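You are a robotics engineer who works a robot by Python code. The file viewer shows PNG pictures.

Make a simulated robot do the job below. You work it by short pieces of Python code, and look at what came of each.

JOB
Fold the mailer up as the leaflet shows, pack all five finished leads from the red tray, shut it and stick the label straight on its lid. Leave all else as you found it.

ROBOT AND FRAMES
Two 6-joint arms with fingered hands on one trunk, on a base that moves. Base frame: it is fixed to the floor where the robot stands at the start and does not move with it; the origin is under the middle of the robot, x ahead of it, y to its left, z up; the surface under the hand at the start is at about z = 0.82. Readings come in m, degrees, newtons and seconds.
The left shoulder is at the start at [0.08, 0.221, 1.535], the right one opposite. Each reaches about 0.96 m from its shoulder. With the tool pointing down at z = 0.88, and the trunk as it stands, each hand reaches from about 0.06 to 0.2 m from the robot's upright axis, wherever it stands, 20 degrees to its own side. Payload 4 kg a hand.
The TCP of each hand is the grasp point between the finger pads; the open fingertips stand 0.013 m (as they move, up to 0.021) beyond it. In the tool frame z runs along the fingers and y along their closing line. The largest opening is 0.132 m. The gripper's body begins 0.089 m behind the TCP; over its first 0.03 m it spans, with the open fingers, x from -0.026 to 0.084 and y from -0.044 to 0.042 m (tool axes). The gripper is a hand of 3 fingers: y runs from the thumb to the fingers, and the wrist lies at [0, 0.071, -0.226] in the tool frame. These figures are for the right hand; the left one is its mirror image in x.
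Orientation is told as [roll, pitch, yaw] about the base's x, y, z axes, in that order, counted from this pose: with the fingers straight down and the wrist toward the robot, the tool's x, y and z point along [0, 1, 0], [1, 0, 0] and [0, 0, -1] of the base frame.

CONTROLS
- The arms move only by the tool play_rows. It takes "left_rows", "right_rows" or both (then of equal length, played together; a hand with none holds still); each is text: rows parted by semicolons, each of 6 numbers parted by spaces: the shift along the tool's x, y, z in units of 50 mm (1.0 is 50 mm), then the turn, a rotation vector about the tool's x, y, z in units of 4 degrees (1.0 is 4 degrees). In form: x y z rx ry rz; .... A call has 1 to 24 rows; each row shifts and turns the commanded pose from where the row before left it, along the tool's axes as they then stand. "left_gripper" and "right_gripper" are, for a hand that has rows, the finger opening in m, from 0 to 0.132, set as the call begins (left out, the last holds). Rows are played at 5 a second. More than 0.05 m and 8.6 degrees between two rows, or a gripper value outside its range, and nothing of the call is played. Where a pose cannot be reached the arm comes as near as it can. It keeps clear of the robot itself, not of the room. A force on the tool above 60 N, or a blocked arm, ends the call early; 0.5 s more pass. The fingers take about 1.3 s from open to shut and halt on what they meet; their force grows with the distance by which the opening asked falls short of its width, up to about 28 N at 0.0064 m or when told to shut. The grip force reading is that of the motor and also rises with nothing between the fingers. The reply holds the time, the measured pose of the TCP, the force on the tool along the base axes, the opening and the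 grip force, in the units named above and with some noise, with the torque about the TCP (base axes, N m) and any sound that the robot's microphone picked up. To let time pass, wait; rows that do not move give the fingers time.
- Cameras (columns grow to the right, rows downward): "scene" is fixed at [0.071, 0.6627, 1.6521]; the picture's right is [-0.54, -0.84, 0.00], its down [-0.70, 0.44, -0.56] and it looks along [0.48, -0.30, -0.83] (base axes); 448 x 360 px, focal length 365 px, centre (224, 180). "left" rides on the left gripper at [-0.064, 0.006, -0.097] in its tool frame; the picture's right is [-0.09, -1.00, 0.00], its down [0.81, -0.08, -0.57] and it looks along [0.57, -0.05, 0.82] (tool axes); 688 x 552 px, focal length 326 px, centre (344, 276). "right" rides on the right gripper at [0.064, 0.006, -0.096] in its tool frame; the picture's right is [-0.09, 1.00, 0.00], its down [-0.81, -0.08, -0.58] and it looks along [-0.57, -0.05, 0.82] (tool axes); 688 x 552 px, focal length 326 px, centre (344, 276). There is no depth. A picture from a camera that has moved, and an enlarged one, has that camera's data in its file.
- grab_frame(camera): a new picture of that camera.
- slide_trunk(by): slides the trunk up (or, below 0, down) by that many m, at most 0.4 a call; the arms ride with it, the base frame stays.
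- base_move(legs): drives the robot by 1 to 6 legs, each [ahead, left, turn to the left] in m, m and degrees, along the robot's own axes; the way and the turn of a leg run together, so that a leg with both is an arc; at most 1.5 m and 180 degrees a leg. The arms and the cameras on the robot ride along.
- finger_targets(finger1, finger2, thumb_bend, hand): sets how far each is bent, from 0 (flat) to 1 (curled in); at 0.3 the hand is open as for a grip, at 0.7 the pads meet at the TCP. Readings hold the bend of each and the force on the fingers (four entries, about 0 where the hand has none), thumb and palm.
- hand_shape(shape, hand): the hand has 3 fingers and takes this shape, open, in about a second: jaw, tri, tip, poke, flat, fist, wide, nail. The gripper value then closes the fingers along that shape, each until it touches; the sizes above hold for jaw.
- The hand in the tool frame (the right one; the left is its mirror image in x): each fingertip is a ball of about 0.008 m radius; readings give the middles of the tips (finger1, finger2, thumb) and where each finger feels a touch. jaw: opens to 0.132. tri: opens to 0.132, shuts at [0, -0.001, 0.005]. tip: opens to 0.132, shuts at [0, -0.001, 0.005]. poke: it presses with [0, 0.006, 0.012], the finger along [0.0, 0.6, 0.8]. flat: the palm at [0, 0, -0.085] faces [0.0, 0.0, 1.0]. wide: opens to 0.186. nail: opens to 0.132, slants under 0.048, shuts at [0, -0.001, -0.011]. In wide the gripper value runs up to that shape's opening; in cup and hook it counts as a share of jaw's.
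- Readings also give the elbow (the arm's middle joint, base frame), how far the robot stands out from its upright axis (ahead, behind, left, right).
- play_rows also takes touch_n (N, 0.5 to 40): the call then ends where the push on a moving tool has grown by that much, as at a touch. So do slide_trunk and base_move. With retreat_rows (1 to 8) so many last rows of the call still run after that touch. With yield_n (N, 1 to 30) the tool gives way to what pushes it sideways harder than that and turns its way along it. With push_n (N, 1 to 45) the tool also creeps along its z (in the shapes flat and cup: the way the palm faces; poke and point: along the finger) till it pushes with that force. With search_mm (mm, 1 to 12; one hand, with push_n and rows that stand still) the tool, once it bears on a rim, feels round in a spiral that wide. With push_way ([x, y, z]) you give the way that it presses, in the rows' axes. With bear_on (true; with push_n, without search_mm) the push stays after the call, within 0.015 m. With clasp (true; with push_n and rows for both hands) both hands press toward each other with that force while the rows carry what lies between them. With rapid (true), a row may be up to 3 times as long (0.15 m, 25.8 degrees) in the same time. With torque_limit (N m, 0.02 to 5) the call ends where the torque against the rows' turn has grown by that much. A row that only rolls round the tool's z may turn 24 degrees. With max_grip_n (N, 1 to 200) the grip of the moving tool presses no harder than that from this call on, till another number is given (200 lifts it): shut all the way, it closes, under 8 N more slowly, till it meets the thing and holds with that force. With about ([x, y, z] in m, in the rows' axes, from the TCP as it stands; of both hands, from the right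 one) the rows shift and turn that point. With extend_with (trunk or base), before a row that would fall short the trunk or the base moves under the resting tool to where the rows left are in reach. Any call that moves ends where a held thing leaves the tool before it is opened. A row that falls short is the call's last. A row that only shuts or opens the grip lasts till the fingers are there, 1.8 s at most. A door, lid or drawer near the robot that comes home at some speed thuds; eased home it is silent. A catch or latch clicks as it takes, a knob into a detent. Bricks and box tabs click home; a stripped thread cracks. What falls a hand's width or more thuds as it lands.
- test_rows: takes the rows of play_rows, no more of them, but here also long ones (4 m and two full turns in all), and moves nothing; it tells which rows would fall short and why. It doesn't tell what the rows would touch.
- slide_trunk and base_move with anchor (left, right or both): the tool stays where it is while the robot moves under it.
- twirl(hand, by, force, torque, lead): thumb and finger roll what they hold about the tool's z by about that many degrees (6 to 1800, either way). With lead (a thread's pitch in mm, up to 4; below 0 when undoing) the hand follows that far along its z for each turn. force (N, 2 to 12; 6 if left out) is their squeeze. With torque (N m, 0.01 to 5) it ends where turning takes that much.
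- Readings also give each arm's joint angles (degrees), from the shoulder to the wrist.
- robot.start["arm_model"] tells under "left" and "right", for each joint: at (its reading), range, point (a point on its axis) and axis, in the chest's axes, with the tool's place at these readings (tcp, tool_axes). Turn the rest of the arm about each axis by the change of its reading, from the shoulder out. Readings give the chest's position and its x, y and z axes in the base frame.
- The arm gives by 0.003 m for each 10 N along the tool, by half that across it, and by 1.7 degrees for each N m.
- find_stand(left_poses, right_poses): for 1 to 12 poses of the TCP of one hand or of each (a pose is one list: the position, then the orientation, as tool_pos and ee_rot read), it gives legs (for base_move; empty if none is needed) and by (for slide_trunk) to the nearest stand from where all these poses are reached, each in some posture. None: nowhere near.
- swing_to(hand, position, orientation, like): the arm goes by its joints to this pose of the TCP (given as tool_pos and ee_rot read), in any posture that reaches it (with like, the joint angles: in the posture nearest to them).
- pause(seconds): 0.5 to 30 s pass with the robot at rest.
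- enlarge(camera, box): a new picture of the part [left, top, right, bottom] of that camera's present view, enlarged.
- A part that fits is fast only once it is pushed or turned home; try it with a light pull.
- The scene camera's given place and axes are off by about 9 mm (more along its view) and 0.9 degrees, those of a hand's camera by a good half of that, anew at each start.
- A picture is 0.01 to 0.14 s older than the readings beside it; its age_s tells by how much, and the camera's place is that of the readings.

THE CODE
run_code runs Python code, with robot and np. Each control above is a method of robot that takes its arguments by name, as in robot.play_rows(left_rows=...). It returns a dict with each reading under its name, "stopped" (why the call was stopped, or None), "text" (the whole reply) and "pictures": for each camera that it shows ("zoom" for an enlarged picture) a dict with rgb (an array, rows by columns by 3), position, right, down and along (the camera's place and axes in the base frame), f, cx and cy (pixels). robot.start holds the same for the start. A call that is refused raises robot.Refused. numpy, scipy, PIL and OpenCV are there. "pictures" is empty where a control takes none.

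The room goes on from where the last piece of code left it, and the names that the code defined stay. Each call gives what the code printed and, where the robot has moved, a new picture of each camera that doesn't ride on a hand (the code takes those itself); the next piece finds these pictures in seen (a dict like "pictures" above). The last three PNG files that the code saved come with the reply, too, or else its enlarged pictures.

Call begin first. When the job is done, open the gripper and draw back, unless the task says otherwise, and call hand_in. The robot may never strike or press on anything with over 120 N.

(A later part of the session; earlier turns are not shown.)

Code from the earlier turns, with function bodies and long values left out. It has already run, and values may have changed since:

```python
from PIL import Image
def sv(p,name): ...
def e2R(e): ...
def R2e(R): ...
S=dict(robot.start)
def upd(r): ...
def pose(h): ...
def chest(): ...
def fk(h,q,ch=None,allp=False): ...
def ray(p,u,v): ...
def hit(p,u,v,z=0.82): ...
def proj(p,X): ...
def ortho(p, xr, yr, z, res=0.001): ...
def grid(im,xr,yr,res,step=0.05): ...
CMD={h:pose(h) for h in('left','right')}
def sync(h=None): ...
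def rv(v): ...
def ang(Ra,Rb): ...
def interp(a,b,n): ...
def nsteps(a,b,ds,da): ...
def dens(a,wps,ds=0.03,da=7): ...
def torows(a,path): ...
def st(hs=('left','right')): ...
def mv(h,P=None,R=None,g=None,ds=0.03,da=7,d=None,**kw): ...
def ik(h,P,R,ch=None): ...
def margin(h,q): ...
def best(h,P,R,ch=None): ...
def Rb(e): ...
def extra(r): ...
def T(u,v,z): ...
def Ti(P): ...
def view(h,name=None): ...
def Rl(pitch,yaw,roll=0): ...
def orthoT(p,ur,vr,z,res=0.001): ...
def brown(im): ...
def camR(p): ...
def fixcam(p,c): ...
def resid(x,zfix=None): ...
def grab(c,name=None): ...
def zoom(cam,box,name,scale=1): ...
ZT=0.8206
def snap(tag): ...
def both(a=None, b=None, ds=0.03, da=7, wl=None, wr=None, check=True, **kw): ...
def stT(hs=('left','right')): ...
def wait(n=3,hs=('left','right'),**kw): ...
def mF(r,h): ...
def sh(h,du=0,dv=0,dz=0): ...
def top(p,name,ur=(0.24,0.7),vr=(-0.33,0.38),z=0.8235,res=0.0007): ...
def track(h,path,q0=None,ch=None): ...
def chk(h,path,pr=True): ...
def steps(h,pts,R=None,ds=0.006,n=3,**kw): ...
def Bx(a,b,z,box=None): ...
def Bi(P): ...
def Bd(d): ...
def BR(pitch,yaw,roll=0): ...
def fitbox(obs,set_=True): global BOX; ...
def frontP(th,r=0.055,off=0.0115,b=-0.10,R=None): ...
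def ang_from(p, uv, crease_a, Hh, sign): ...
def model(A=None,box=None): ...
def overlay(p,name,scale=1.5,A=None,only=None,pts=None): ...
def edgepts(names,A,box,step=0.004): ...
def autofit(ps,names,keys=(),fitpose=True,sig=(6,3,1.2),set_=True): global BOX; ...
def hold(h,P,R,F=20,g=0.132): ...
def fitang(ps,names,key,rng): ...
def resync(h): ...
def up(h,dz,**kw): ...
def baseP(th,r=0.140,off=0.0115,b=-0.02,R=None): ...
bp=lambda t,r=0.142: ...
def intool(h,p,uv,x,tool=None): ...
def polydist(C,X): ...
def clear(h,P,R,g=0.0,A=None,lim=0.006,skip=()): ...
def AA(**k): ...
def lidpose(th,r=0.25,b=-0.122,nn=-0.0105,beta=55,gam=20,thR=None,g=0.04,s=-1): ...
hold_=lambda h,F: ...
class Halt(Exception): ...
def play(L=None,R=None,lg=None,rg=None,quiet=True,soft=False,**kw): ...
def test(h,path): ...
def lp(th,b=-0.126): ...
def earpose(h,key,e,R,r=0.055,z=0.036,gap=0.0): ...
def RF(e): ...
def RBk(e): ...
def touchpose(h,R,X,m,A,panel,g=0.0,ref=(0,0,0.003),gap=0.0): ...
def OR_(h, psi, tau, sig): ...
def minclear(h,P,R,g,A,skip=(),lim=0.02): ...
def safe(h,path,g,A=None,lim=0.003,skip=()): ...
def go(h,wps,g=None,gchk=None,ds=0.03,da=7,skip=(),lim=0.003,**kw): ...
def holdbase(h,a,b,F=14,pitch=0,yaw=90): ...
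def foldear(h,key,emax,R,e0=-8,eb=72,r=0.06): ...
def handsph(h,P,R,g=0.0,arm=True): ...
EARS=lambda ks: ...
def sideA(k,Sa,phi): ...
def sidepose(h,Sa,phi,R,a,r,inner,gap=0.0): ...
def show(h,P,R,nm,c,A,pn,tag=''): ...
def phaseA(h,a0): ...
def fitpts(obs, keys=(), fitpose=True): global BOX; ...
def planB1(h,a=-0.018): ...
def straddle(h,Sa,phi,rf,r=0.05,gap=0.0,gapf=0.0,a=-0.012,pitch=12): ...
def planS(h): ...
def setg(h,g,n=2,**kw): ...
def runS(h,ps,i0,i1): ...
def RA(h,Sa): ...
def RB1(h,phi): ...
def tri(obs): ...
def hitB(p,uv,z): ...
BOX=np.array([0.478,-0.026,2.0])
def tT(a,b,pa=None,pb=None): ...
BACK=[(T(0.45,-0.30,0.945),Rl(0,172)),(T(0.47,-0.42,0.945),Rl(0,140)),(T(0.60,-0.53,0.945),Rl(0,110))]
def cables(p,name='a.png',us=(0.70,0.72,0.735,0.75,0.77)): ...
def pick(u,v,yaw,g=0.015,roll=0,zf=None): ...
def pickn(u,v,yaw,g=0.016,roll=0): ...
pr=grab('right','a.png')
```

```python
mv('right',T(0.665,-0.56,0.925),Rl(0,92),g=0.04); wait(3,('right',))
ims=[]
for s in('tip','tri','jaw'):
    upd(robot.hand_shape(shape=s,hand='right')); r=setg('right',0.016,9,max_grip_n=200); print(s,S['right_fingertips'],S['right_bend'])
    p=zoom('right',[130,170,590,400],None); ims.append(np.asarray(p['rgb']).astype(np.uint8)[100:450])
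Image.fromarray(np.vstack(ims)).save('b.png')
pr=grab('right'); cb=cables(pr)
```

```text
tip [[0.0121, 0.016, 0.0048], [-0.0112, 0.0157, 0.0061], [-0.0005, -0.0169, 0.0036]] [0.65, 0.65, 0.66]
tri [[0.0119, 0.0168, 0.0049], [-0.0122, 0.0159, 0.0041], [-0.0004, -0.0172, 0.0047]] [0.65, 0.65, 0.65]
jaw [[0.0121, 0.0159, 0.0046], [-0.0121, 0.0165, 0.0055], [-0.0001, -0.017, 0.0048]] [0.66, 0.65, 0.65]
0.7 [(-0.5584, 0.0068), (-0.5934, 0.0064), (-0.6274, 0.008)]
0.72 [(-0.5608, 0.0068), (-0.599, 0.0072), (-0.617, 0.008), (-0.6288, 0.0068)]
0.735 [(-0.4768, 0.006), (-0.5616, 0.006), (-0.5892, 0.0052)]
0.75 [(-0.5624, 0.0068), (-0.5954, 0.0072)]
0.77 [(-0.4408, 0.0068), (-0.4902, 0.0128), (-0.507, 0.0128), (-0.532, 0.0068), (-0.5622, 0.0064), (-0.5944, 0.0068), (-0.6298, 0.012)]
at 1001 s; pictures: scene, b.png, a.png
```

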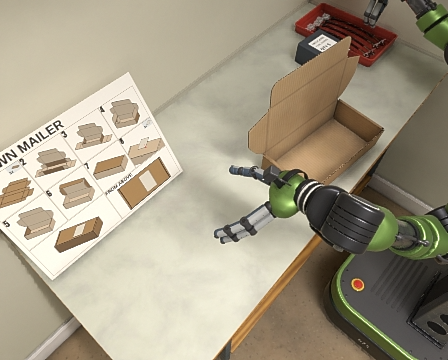

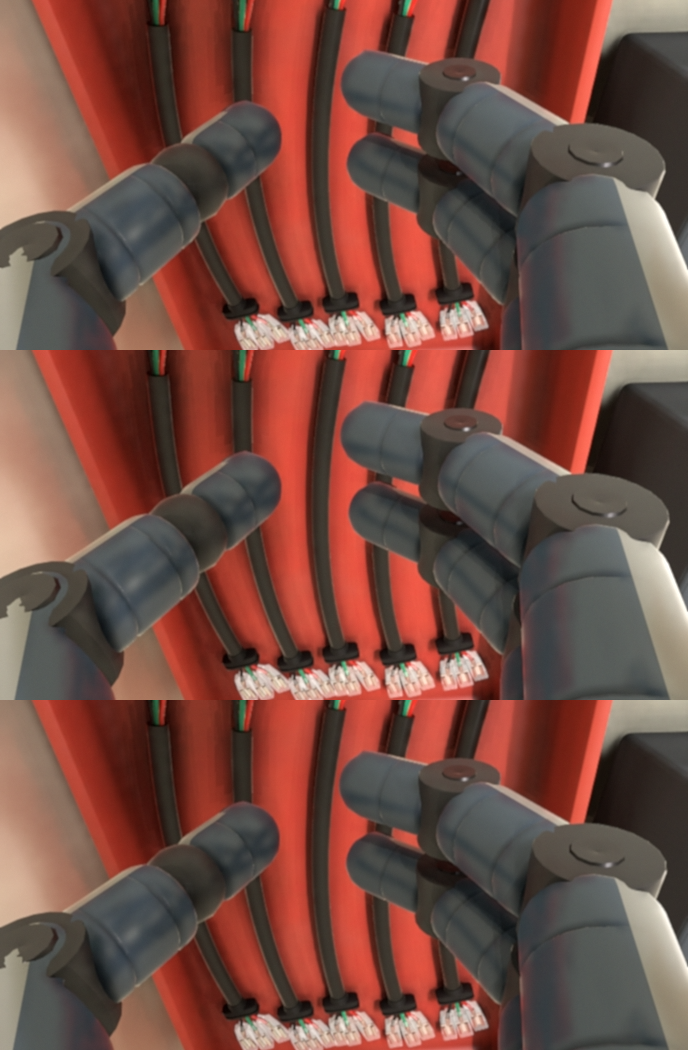

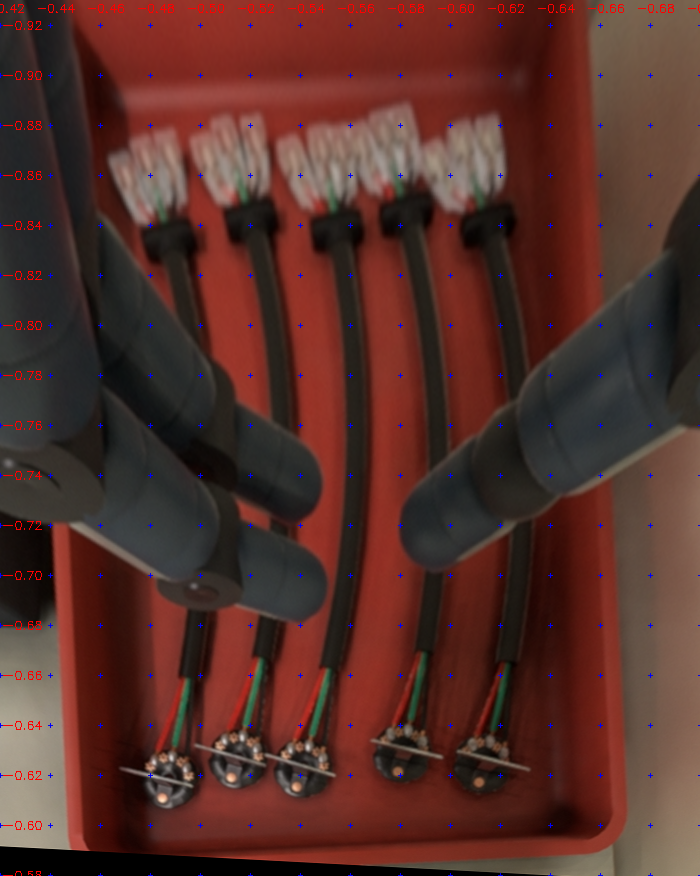

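```python
def pickj(u,v,yaw,g=0.014,roll=0,F=10,push=4):
    R=Rl(0,yaw,roll)
    mv('right',T(u,v,ZT+0.06),R,g=g,max_grip_n=200); mv('right',T(u,v,ZT+0.03),ds=0.008); wait(2,('right',))
    P=Ti(pose('right')[0]); print('at',P,S['right_finger_gap'])
    r=mv('right',T(u,v,ZT+0.012),ds=0.0015,touch_n=2.5); P=Ti(pose('right')[0]); print('touch z',round(P[2]-ZT,4),r.get('right_touch'),S['right_finger forces'])
    r=wait(4,('right',),push_n=push); print('press z',round(Ti(pose('right')[0])[2]-ZT,4),r.get('right_touch'),S['right_finger forces'])
    r=setg('right',0.0,8,max_grip_n=F,push_n=push); print('grip',S['right_finger_gap'],S['right_gripper_force'],S['right_finger forces'],r.get('right_touch'),S['right_fingertips']); sync('right')
    grab('right','b.png')
    r=mv('right',d=[0,0,0.025],ds=0.004); r=wait(3,('right',)); print('lifted',S['right_finger_gap'],S['right_finger forces'],mF(r,'right'),r.get('right_touch'))
pickj(0.746,-0.5622,88.5)
pr=grab('right','a.png')
```

```text
at [ 0.7449 -0.5633  0.8485] 0.0132
  STOPPED stopped in row 9 (right hand): the force on the tool changed by as much as was asked; the commanded pose now lies on the row's line, as far along as the tool got False
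touch z 0.0185 [None, None, [0.0032, -0.0179, 0.015]] [0.1, 0.1, 0.0, 0.0, 0.7, 0.0]
press z 0.0188 [[0.0132, 0.0128, 0.0148], [-0.0094, 0.0127, 0.0146], [0.0015, -0.0163, 0.0143]] [0.9, 0.6, 0.0, 0.0, 1.0, 0.1]
grip 0.0011 5.1 [4.8, 3.3, 0.0, 0.1, 5.2, 0.1] [[0.0113, 0.0042, 0.0111], [-0.0119, 0.0031, 0.0088], [-0.0003, -0.0046, 0.0086]] [[0.012, 0.0079, 0.0056], [-0.0121, 0.0083, 0.0056], [0.0003, -0.0103, 0.0043]]
  STOPPED stopped in row 5 (right hand): the held thing left the tool; the commanded pose is now the measured one False
lifted 0.0001 [0.0, 0.0, 0.0, 0.0, 0.0, 0.0] [0.23 0.06 0.05] None
at 1011 s; pictures: scene, b.png, a.png
```

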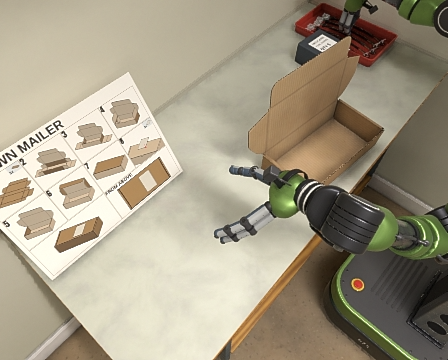

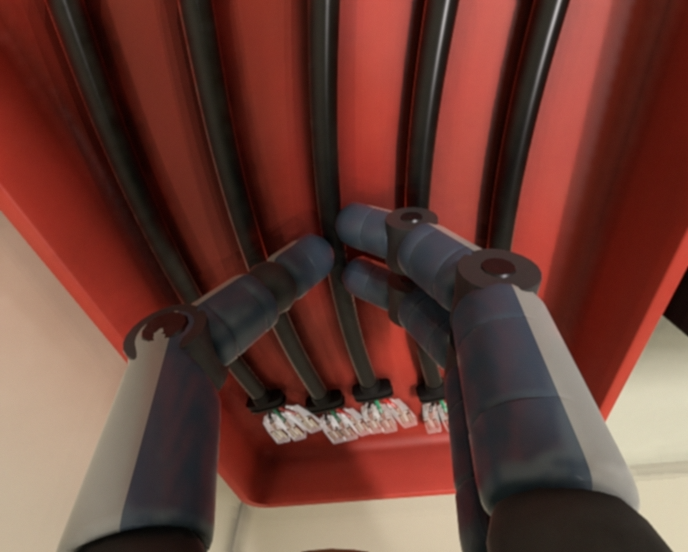

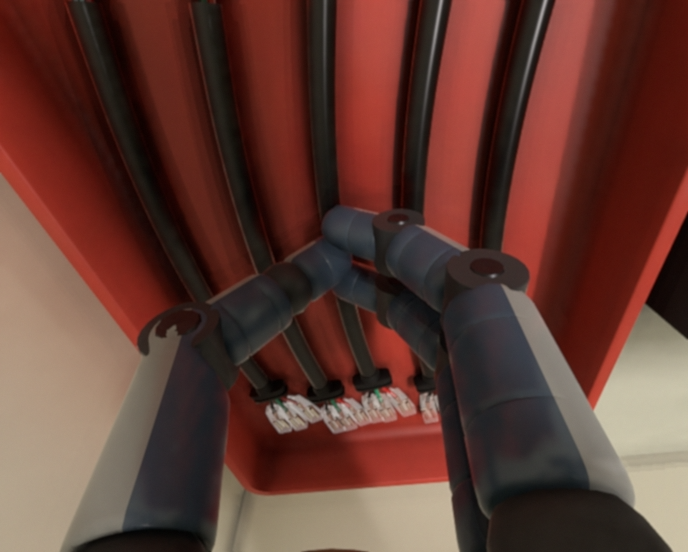

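```python
mv('right',T(0.665,-0.56,0.925),Rl(0,92),g=0.03,max_grip_n=200); wait(3,('right',))
pr=grab('right'); cb=cables(pr,'c.png')
upd(robot.hand_shape(shape='nail',hand='right')); r=setg('right',0.012,9); print(S['right_fingertips'],S['right_finger_gap'])
def land(u,v,yaw,g=0.012,roll=0,slide=0.0):
    R=Rl(0,yaw,roll); setg('right',g,2,max_grip_n=200)
    mv('right',T(u,v,ZT+0.05),R); mv('right',T(u,v,ZT+0.016),ds=0.008); wait(2,('right',))
    e=T(u,v,ZT+0.016)-pose('right')[0]
    if np.abs(e[:2]).max()>0.0015: resync('right'); mv('right',T(u,v,ZT+0.016))
    r=mv('right',T(u,v,ZT-0.005),ds=0.0015,touch_n=2.5); P=Ti(pose('right')[0]); print('touch',P-[0,0,ZT],r.get('right_touch'),S['right_finger forces'])
    if slide: sync('right'); r=mv('right',d=T(0,slide,0),ds=0.001,push_n=3)
    r=wait(4,('right',),push_n=3); sync('right'); print('press',Ti(pose('right')[0])-[0,0,ZT],r.get('right_touch'),S['right_finger forces'])
land(0.746,-0.5635,88.5,slide=-0.006)
grab('right','b.png');
```

```text
0.7 [(-0.5622, 0.0064), (-0.594, 0.0068), (-0.6278, 0.0072)]
0.72 [(-0.4262, 0.0128), (-0.5318, 0.0064), (-0.5636, 0.006)]
0.735 [(-0.5644, 0.006), (-0.5958, 0.0072), (-0.6054, 0.0072), (-0.658, 0.0052)]
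0.75 [(-0.5328, 0.006), (-0.5646, 0.0064), (-0.5956, 0.0068)]
0.77 [(-0.4268, 0.0116), (-0.532, 0.006), (-0.564, 0.006), (-0.5946, 0.0064), (-0.6278, 0.0072), (-0.6442, 0.0056)]
[[0.0113, 0.0144, -0.0112], [-0.0116, 0.0144, -0.0109], [-0.0002, -0.0154, -0.012]] 0.0125
  STOPPED stopped in row 10 (right hand): the force on the tool changed by as much as was asked; the commanded pose now lies on the row's line, as far along as the tool got False
touch [ 0.7461 -0.5639  0.0041] [[0.0119, 0.0307, -0.0073], None, None] [1.2, 0.1, 0.0, 0.0, 0.0, 0.0]
press [ 0.7459 -0.5701  0.0042] [[0.0123, 0.0355, -0.0075], [-0.0118, 0.0355, -0.0083], None] [1.1, 2.1, 0.1, 0.1, 0.0, 0.0]
at 1028 s; pictures: scene, c.png, b.png
```

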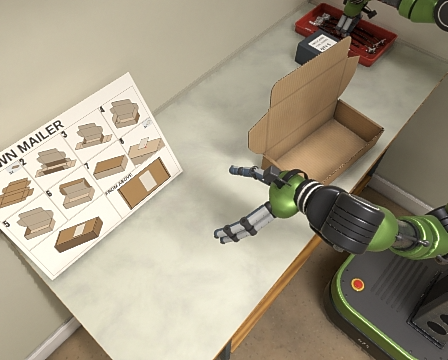

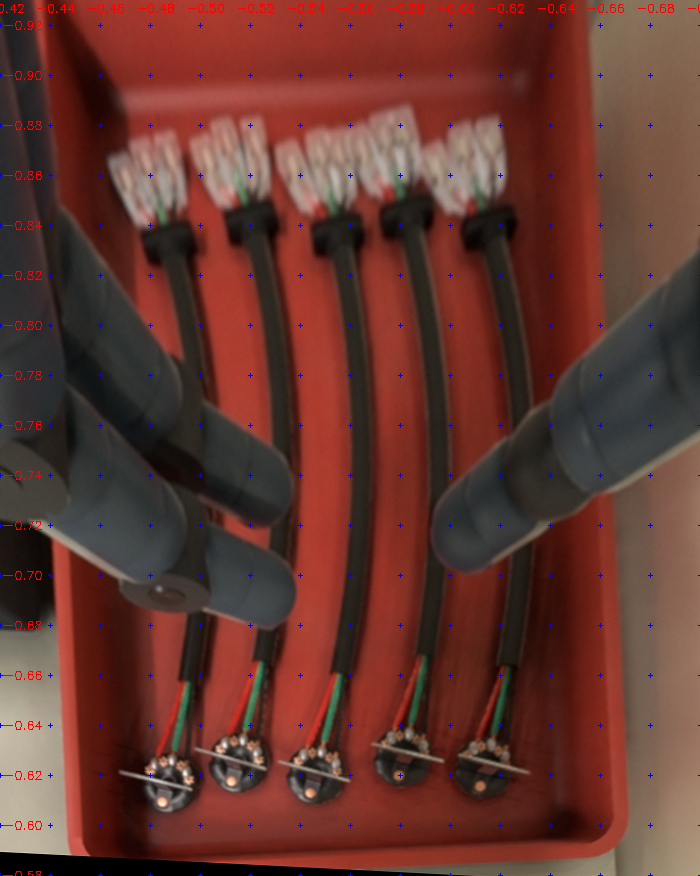

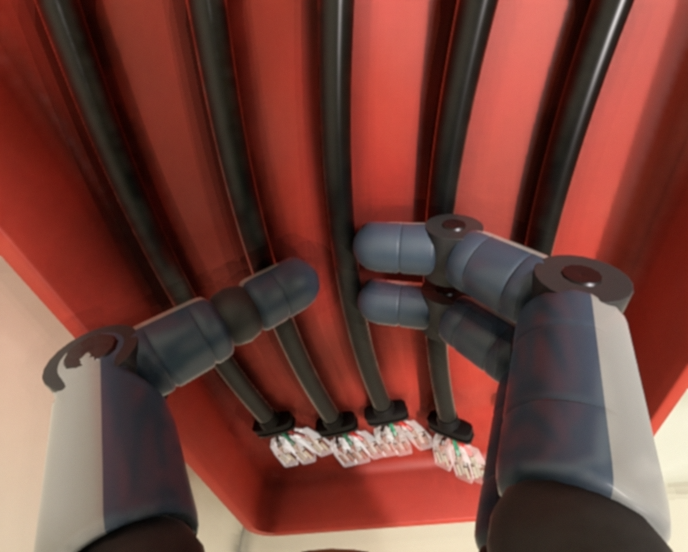

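```python
mv('right',d=[0,0,0.05],ds=0.008); resync('right')
mv('right',T(0.70,-0.56,0.925),Rl(0,92),g=0.04); upd(robot.hand_shape(shape='jaw',hand='right')); setg('right',0.10,6)
va=grab('right'); cb=cables(va,'a.png',us=(0.675,0.69,0.745))
za=zoom('right',[150,0,480,200],'b.png',1.3)
mv('right',T(0.60,-0.555,0.90),Rl(12,92)); wait(3,('right',)); vb=grab('right')
zb=zoom('right',[170,90,500,290],'c.png',1.3)
```

```text
0.675 [(-0.4966, 0.0064), (-0.5248, 0.0068), (-0.5608, 0.0068), (-0.5902, 0.0072), (-0.624, 0.0076)]
0.69 [(-0.4986, 0.0064), (-0.5272, 0.0068), (-0.563, 0.0064), (-0.5926, 0.0072), (-0.6258, 0.008)]
0.745 [(-0.5, 0.006), (-0.5314, 0.0064), (-0.5662, 0.0064), (-0.5954, 0.0064), (-0.6288, 0.0084)]
at 1037 s; pictures: scene, a.png, b.png, c.png
```

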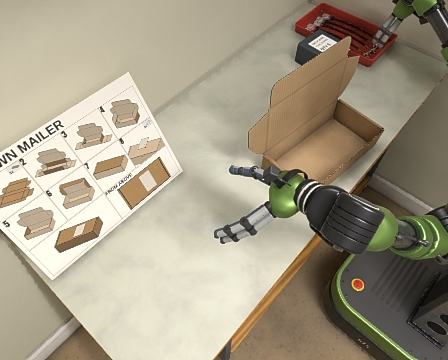

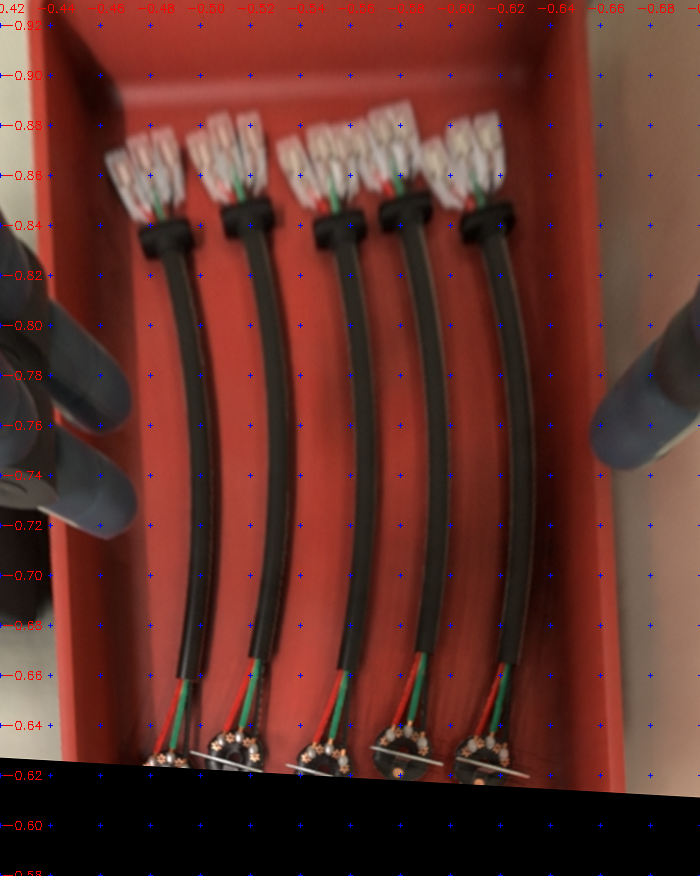

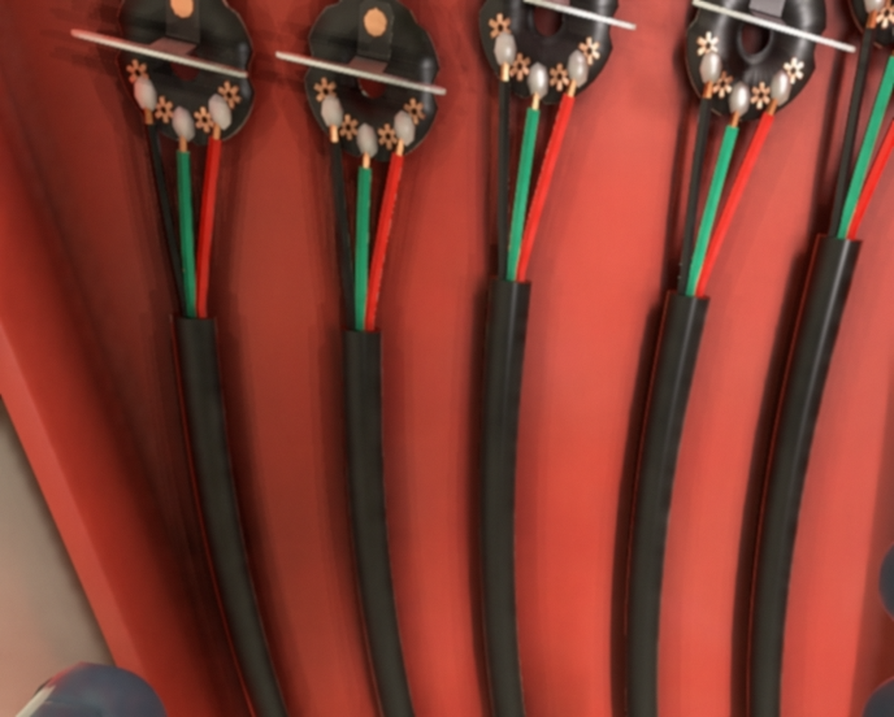

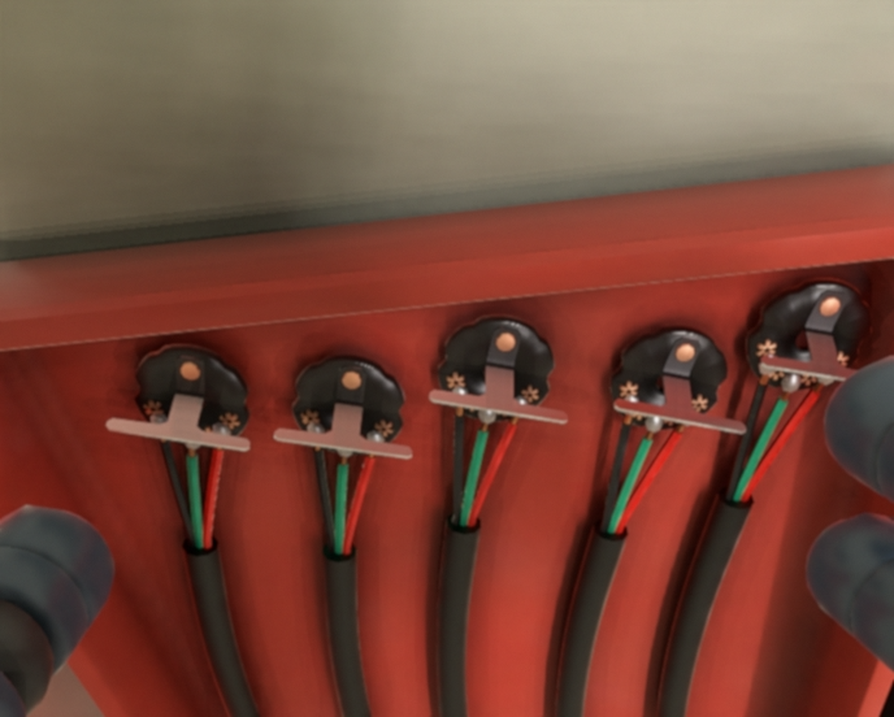

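```python
k=1.3
for n,a,b in(('T4',(277,55),(275,436)),('T4',(444,92),(411,453)),('T5',(73,34),(107,425)),('T5',(247,74),(248,444)),('rivet4',(375,22),(352,380)),('sheath4',(362,331),(340,553)),('sheath3',(509,282),(464,526)),('solder4',(367,138),(343,441))):
    print(n,tT(np.array(a)/k,np.array(b)/k,za,zb))
setg('right',0.014,5)
mv('right',T(0.66,-0.56,0.90),Rl(0,90))
pickj(0.679,-0.5614,81.5,F=12)
pr=grab('right','a.png'); zoom('scene',[290,0,400,80],'c.png',2);
```

```text
T4 [ 0.625  -0.5953  0.0189]
T4 [ 0.6315 -0.5681  0.0183]
T5 [ 0.6203 -0.6283  0.0186]
T5 [ 0.6271 -0.6012  0.0181]
rivet4 [ 0.6206 -0.5798  0.0069]
sheath4 [ 0.6697 -0.5902  0.0071]
sheath3 [ 0.6624 -0.5591  0.0076]
solder4 [ 0.6371 -0.5843  0.0053]
at [ 0.6808 -0.5624  0.8513] 0.0153
  STOPPED stopped in row 12 (right hand): the force on the tool changed by as much as was asked; the commanded pose now lies on the row's line, as far along as the tool got False
touch z 0.018 [None, None, [-0.0012, -0.0173, 0.0152]] [0.1, 0.0, 0.1, 0.0, 1.6, 0.0]
press z 0.0175 [None, None, [0.0001, -0.0163, 0.0136]] [0.1, 0.0, 0.0, 0.0, 3.1, 0.0]
grip 0.004 4.9 [2.7, 2.5, 0.0, 0.0, 5.9, 0.1] [[0.0108, 0.0024, 0.0092], [-0.0122, 0.0032, 0.0076], [0.0, -0.0062, 0.0094]] [[0.0122, 0.009, 0.005], [-0.012, 0.0095, 0.0054], [-0.0005, -0.0113, 0.0044]]
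  STOPPED stopped in row 5 (right hand): the held thing left the tool; the commanded pose is now the measured one False
lifted 0.0 [0.0, 0.0, 0.1, 0.0, 0.0, 0.1] [-0.14  0.13 -0.34] None
at 1052 s; pictures: scene, b.png, a.png, c.png
```

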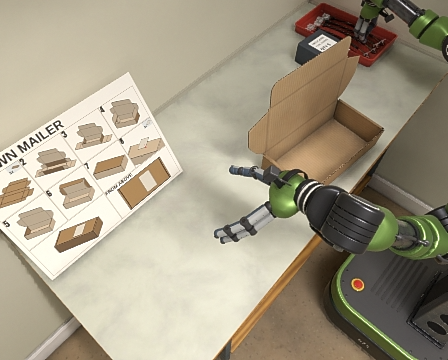

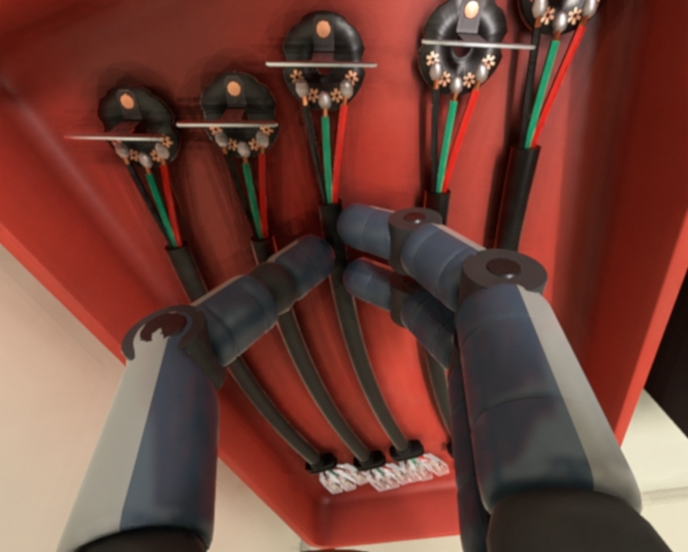

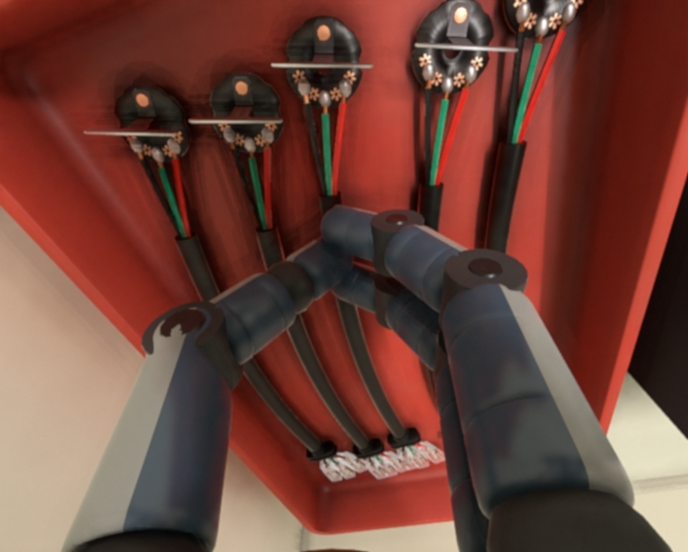

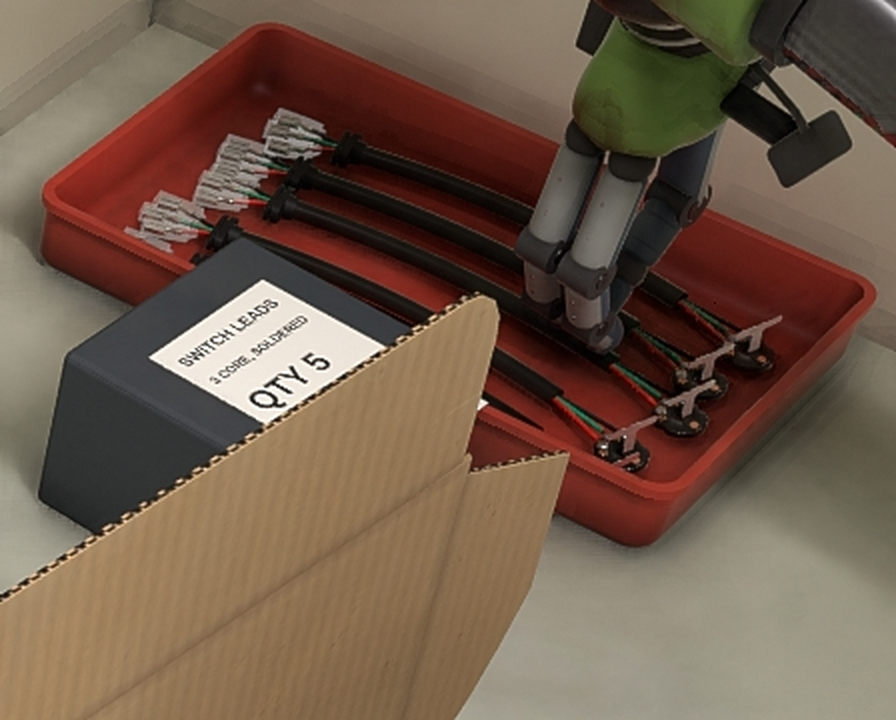

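```python
def drag(u,v,yaw,dv,du=0,dyaw=0,g=0.014):
    R=Rl(0,yaw)
    mv('right',T(u,v,ZT+0.05),R,g=g,max_grip_n=200); mv('right',T(u,v,ZT+0.028),ds=0.008); wait(3,('right',)); resync('right')
    r=mv('right',T(u,v,ZT+0.012),ds=0.0015,touch_n=2.0); mv('right',d=[0,0,0.0006])
    setg('right',0.0075,4)
    r=mv('right',None,Rl(0,yaw+dyaw),d=T(du,dv,0),ds=0.0015,touch_n=4); print(Ti(pose('right')[0]),S['right_ft_force'],S['right_finger forces'])
    mv('right',d=[0,0,0.04],ds=0.008); resync('right')
def look(name='a.png',us=(0.70,0.72,0.745,0.77)):
    mv('right',T(0.68,-0.56,0.925),Rl(0,92),g=0.10,max_grip_n=200); wait(5,('right',)); return cables(grab('right'),name,us)
drag(0.71,-0.564,86,-0.024,dyaw=5)
look()
```

```text
STOPPED stopped in row 10 (right hand): the force on the tool changed by as much as was asked; the commanded pose now lies on the row's line, as far along as the tool got False
  STOPPED stopped in row 2 (right hand): the held thing left the tool; the commanded pose is now the measured one False
[ 0.7097 -0.5644  0.8395] [-0.4, -0.2, 0.0] [0.1, 0.0, 0.0, 0.0, 0.2, 0.1]
0.7 [(-0.5004, 0.0068), (-0.5294, 0.0072), (-0.5638, 0.0072), (-0.5936, 0.0068), (-0.627, 0.0088)]
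0.72 [(-0.5012, 0.0068), (-0.5312, 0.0068), (-0.5676, 0.0068), (-0.595, 0.0072), (-0.6286, 0.008)]
0.745 [(-0.501, 0.0064), (-0.5318, 0.0064), (-0.5706, 0.0072), (-0.5952, 0.0068), (-0.6288, 0.0076), (-0.6954, 0.0064)]
0.77 [(-0.4994, 0.0072), (-0.531, 0.0064), (-0.5728, 0.0068), (-0.5942, 0.0072), (-0.627, 0.008)]
at 1065 s; pictures: scene, a.png
```

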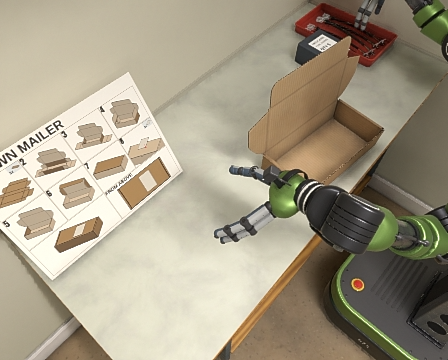

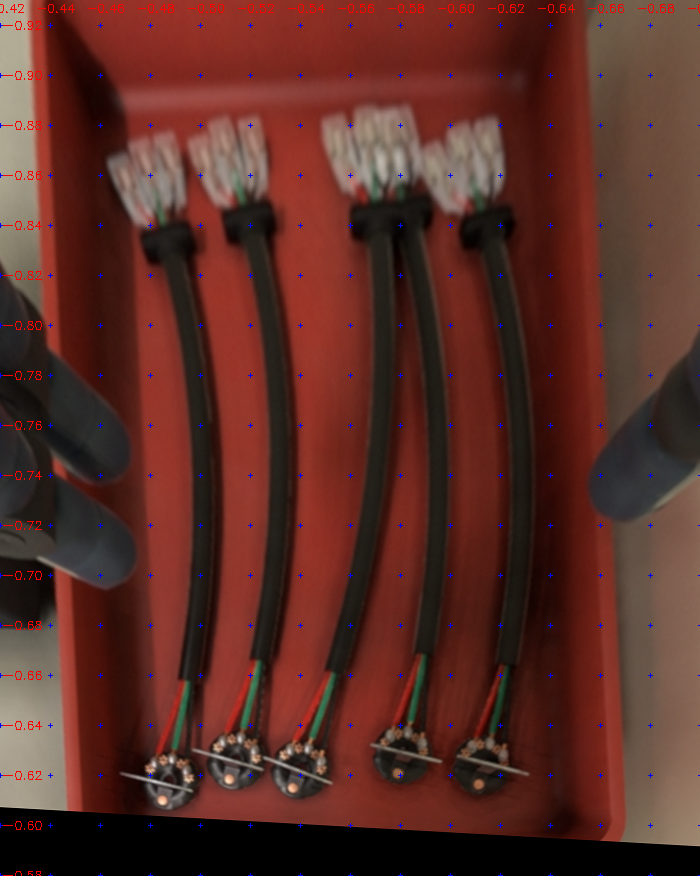

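```python
def mvr(h,P,R=None,**kw):
    for k in range(4):
        r=mv(h,P,R,**kw)
        if not(r['stopped'] and 'left the tool' in r['stopped']): break
    return r
def sweep(u,v0,v1,yaw=90,roll=-20,g=0.022,digit=1):
    R=Rl(0,yaw,roll); off=R@np.array([0,digit*(g/2+.008),0.0045])
    mv('right',T(u,v0,ZT+0.06)-off,R,g=g,max_grip_n=200); wait(3,('right',)); resync('right'); mv('right',T(u,v0,ZT+0.024)-off,ds=0.008)
    r=mv('right',T(u,v0,ZT+0.008)-off,ds=0.0015,touch_n=2.0); z=Ti(pose('right')[0]+off)[2]-ZT; print('ball z',round(z,4),r.get('right_touch'))
    z=min(z+0.0008,0.0142)
    r=mvr('right',T(u,v0+(v1-v0)*0.2,ZT+z)-off,ds=0.002,touch_n=5); r=mvr('right',T(u,v1,ZT+z)-off,ds=0.002,touch_n=4); print(Ti(pose('right')[0]+off),S['right_ft_force'],S['right_finger forces'])
    mvr('right',CMD['right'][0]+T(0,-np.sign(v1-v0)*0.003,0.045),ds=0.008); resync('right')
sweep(0.74,-0.554,-0.585,yaw=87)
look();
```

```text
STOPPED stopped in row 10 (right hand): the force on the tool changed by as much as was asked; the commanded pose now lies on the row's line, as far along as the tool got False
ball z 0.0122 [[0.0161, 0.0165, 0.014], None, None]
[ 0.7423 -0.5837  0.833 ] [-0.6, 1.0, 0.3] [0.0, 0.8, 0.0, 0.0, 0.0, 0.1]
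0.7 [(-0.503, 0.0064), (-0.5316, 0.0068), (-0.5952, 0.0076), (-0.611, 0.008), (-0.6368, 0.0084)]
0.72 [(-0.4616, 0.0084), (-0.504, 0.0068), (-0.5334, 0.0064), (-0.5966, 0.0072), (-0.612, 0.0076), (-0.6384, 0.0076)]
0.745 [(-0.4476, 0.006), (-0.5034, 0.0064), (-0.5342, 0.0064), (-0.5976, 0.0076), (-0.6116, 0.0076), (-0.639, 0.008), (-0.6696, 0.0092), (-0.693, 0.0112)]
0.77 [(-0.5016, 0.006), (-0.5334, 0.0064), (-0.5972, 0.0076), (-0.6098, 0.008), (-0.6378, 0.0072)]
at 1081 s; pictures: scene, a.png
```

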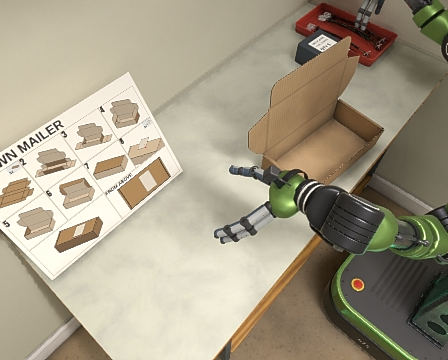

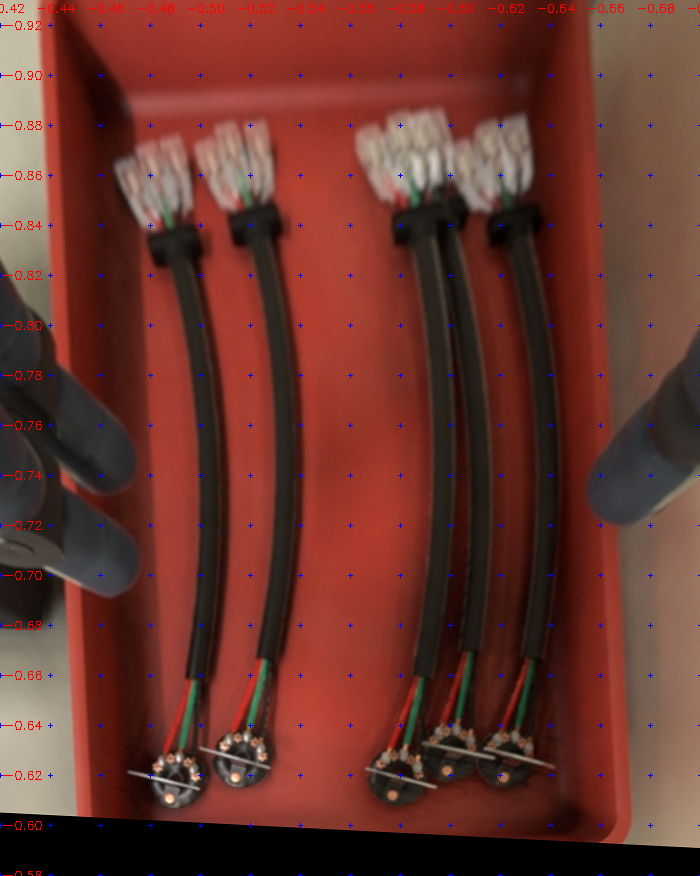

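```python
sweep(0.745,-0.520,-0.5465,yaw=90)
cb=look('c.png')
v=[c[0] for c in cb[0.745] if -0.575<c[0]<-0.545][0]; v1_=[c[0] for c in cb[0.72] if -0.575<c[0]<-0.545][0]; v2_=[c[0] for c in cb[0.77] if -0.575<c[0]<-0.545][0]
yaw=90+np.degrees(np.arctan2(v2_-v1_,0.05)); print(v,yaw)
setg('right',0.04,3); upd(robot.hand_shape(shape='nail',hand='right')); r=setg('right',0.016,9)
land(0.746,v,yaw,g=0.016)
def ngrip(F=6):
    r=setg('right',0.0,8,max_grip_n=F,push_n=3); print('grip',S['right_finger_gap'],S['right_gripper_force'],S['right_finger forces'],r.get('right_touch'),S['right_fingertips']); sync('right')
    grab('right','b.png')
    r=mv('right',d=[0,0,0.028],ds=0.004); r=wait(3,('right',)); print('lifted',S['right_finger_gap'],S['right_finger forces'],mF(r,'right'),r.get('right_touch'))
ngrip(); pr=grab('right','a.png')
```

```text
STOPPED stopped in row 11 (right hand): the force on the tool changed by as much as was asked; the commanded pose now lies on the row's line, as far along as the tool got False
ball z 0.0133 [[0.0117, 0.032, 0.0025], None, None]
[ 0.7449 -0.5472  0.8341] [0.7, -0.3, 0.2] [0.1, 0.2, 0.1, 0.1, 0.1, 0.1]
0.7 [(-0.5034, 0.0064), (-0.5614, 0.0064), (-0.5962, 0.008), (-0.6118, 0.008), (-0.638, 0.0084)]
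0.72 [(-0.4646, 0.008), (-0.5042, 0.0064), (-0.5618, 0.0064), (-0.598, 0.0076), (-0.6132, 0.0076), (-0.6398, 0.008)]
0.745 [(-0.504, 0.006), (-0.5608, 0.0068), (-0.5986, 0.008), (-0.6128, 0.0076), (-0.6404, 0.0076)]
0.77 [(-0.502, 0.006), (-0.5582, 0.0064), (-0.5984, 0.0084), (-0.611, 0.008), (-0.6392, 0.0076)]
-0.5608 94.1181897039887
  STOPPED stopped in row 13 (right hand): the force on the tool changed by as much as was asked; the commanded pose now lies on the row's line, as far along as the tool got False
touch [ 0.7458 -0.5616  0.0026] [None, None, [0.0006, -0.0175, -0.0027]] [0.0, 0.0, 0.0, 0.0, 1.9, 0.1]
press [ 0.7457 -0.5614  0.0026] [None, None, [0.0009, -0.0164, -0.0014]] [0.0, 0.1, 0.0, 0.0, 2.5, 0.1]
grip 0.0042 5.2 [1.9, 2.0, 0.0, 0.1, 5.3, 0.0] [[0.0126, 0.0044, -0.0077], [-0.0127, 0.0041, -0.0085], [-0.0002, -0.0053, -0.0071]] [[0.0114, 0.0099, -0.0108], [-0.012, 0.0097, -0.0113], [0.0007, -0.0098, -0.0122]]
lifted 0.0034 [1.6, 1.5, 0.0, 0.0, 2.8, 0.0] [ 0.22 -0.07 -0.46] [[0.0122, 0.0044, -0.0089], [-0.0131, 0.0039, -0.0069], [-0.0001, -0.0035, -0.0072]]
at 1116 s; pictures: scene, c.png, b.png, a.png
```

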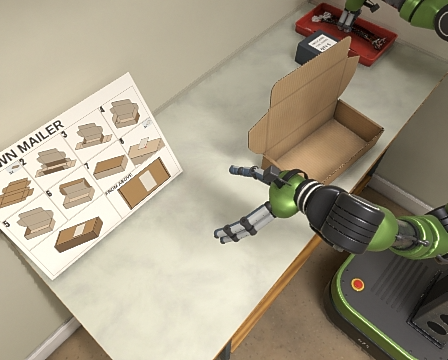

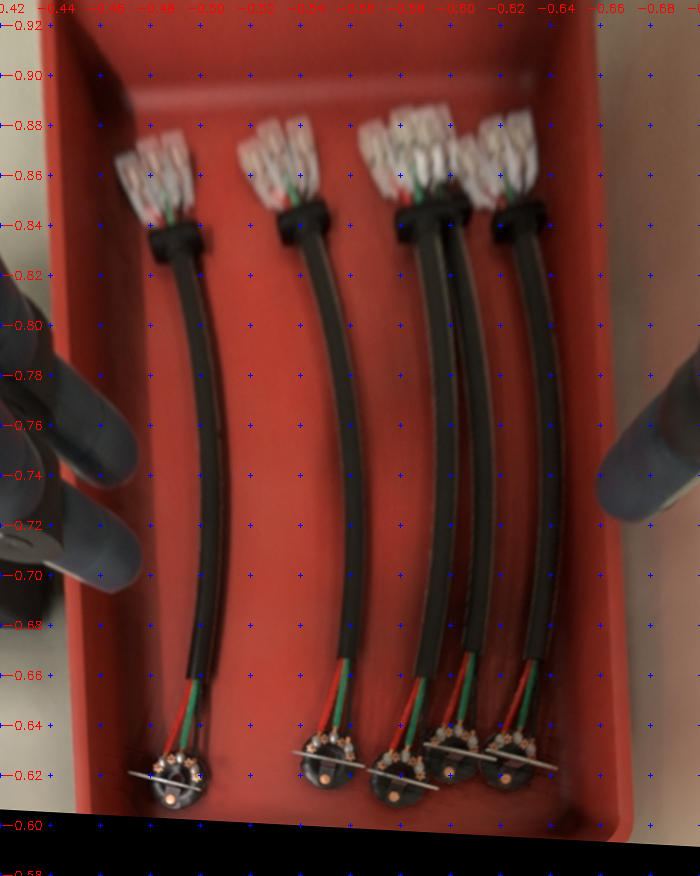

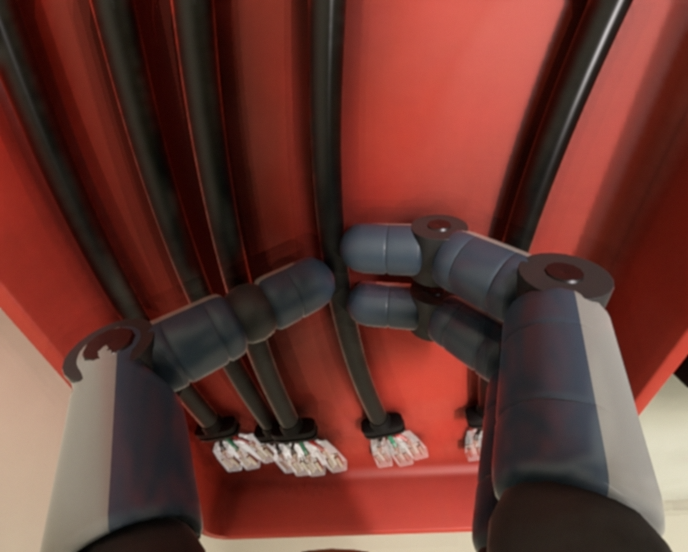

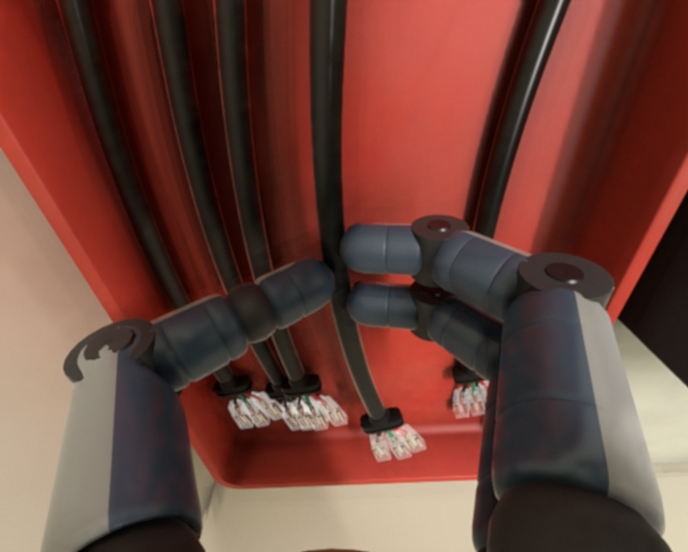

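```python
import inspect
stT()
print(BACK)
```

```text
  left T [0.4702 0.3596 1.0487] F [1.3 0.3 0.2] gap 0.1314 gf 0.0 q [58, 0, 0, 130, 60, -88, 64]
  right T [ 0.7453 -0.5614  0.8486] F [-0.1 -0.4  0.4] gap 0.0034 gf 5.2 q [8, 45, 0, 47, -39, -85, -100]
[(array([ 0.5123, -0.1733,  0.945 ]), array([[ 0.1219, -0.9925,  0.    ],
       [-0.9925, -0.1219,  0.    ],
       [ 0.    ,  0.    , -1.    ]])), (array([ 0.5627, -0.284 ,  0.945 ]), array([[-0.4226, -0.9063,  0.    ],
       [-0.9063,  0.4226,  0.    ],
       [ 0.    ,  0.    , -1.    ]])), (array([ 0.7167, -0.3566,  0.945 ]), array([[-0.8192, -0.5736,  0.    ],
       [-0.5736,  0.8192,  0.    ],
       [ 0.    ,  0.    , -1.    ]]))]
at 1116 s; pictures: none, as the robot has not moved
```

```python
P0,R0=CMD['right'] if isinstance(CMD['right'],tuple) else (None,None)
print(Ti(P0) if P0 is not None else CMD['right'])
r=mv('right',T(0.7455,-0.561,0.885),Rl(0,94),ds=0.006)
stT(('right',))
r=mv('right',T(0.7455,-0.561,0.945),Rl(0,94),ds=0.008)
stT(('right',)); print(r['stopped'])
p=grab('right','a.png'); p=grab('scene','b.png')
```

```text
[ 0.7457 -0.5612  0.8497]
  STOPPED stopped in row 8 (right hand): the held thing left the tool; the commanded pose is now the measured one False
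  right T [ 0.7452 -0.5626  0.8599] F [ 0.6 -0.3  0.6] gap 0.0 gf 6.6 q [10, 37, 0, 64, -26, -71, -137]
  right T [ 0.7467 -0.562   0.9459] F [-0.8 -0.7  0.5] gap 0.0 gf 6.0 q [8, 47, 0, 60, -39, -96, -109]
None
at 1120 s; pictures: scene, a.png, b.png
```

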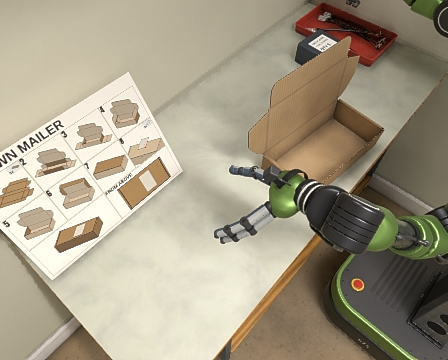

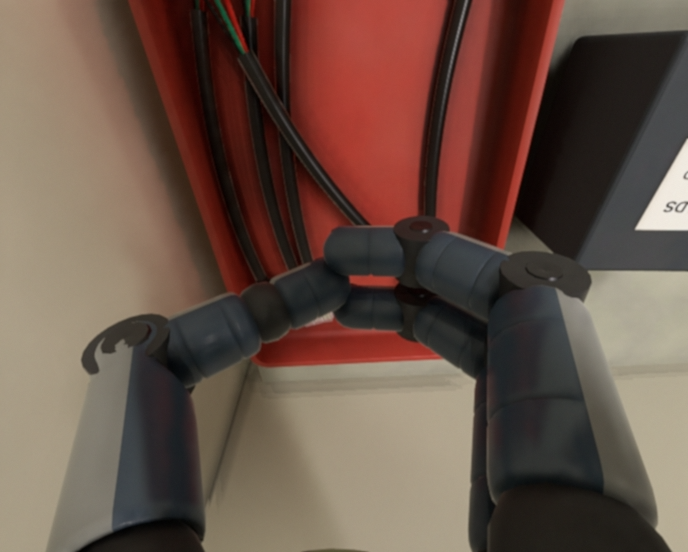

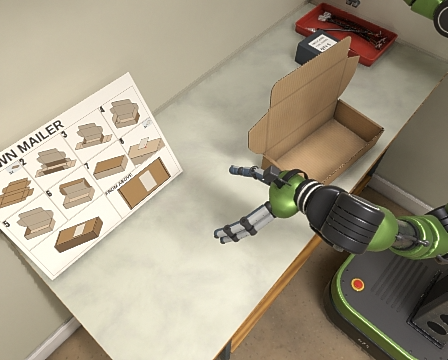

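```python
setg('right',0.10,8)
mv('right',T(0.70,-0.56,1.02),Rl(0,94))
p=grab('right','a.png')
zoom('scene',[290,0,410,80],'b.png',2)
stT()
```

```text
  left T [0.4702 0.3597 1.0486] F [0.6 0.8 0.4] gap 0.1314 gf 0.0 q [58, 0, 0, 130, 60, -88, 64]
  right T [ 0.7626 -0.52    1.0196] F [-0.2 -0.1 -1. ] gap 0.0988 gf 0.0 q [4, 53, 0, 61, -41, -104, -111]
at 1124 s; pictures: scene, a.png, b.png
```

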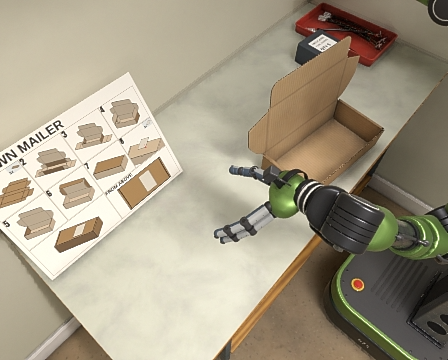

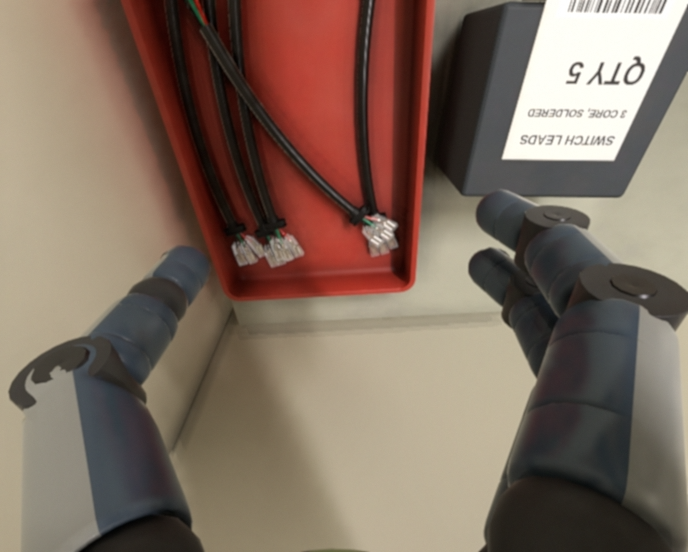

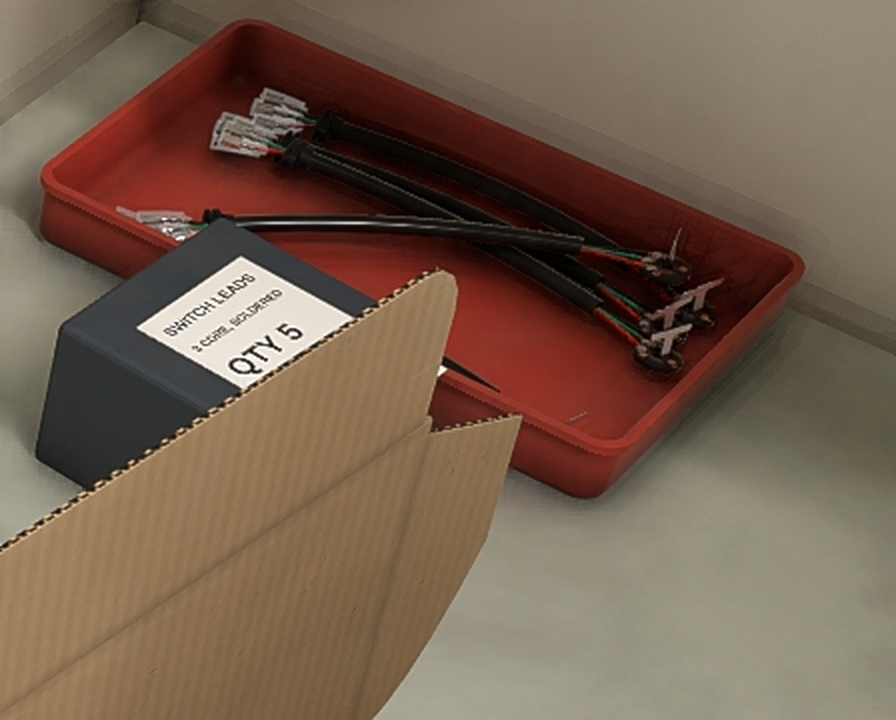

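```python
import types
for n,f in list(globals().items()):
    if isinstance(f,types.FunctionType) and f.__globals__ is globals():
        def names(c):
            s=set(c.co_names)
            for k in c.co_consts:
                if isinstance(k,types.CodeType): s|=names(k)
            return s
        nm=names(f.__code__)
        if nm&{'R0','P0'}: print(n,nm&{'R0','P0'})
print(S['right_ee_rot'] if 'right_ee_rot' in S else list(S.keys()))
# all globals the helpers rely on
used=set()
for n,f in list(globals().items()):
    if isinstance(f,types.FunctionType) and f.__globals__ is globals():
        used|={x for x in names(f.__code__) if x in globals() and not callable(globals()[x]) and not isinstance(globals()[x],types.ModuleType)}
print(sorted(used))
```

```text
e2R {'R0'}
R2e {'R0'}
[0.0, 0.1, 109.0]
['AM', 'ANG', 'BOX', 'CAL', 'CMD', 'D2', 'GC', 'NS', 'R0', 'RT', 'Rp', 'S', 'TH', 'VIEWS', 'W2', 'ZT', 'ims', 'obs', 'ps', 'r_', 'robot', 'tip1', 'v1', 'v2', 'x']
at 1124 s; pictures: none, as the robot has not moved
```

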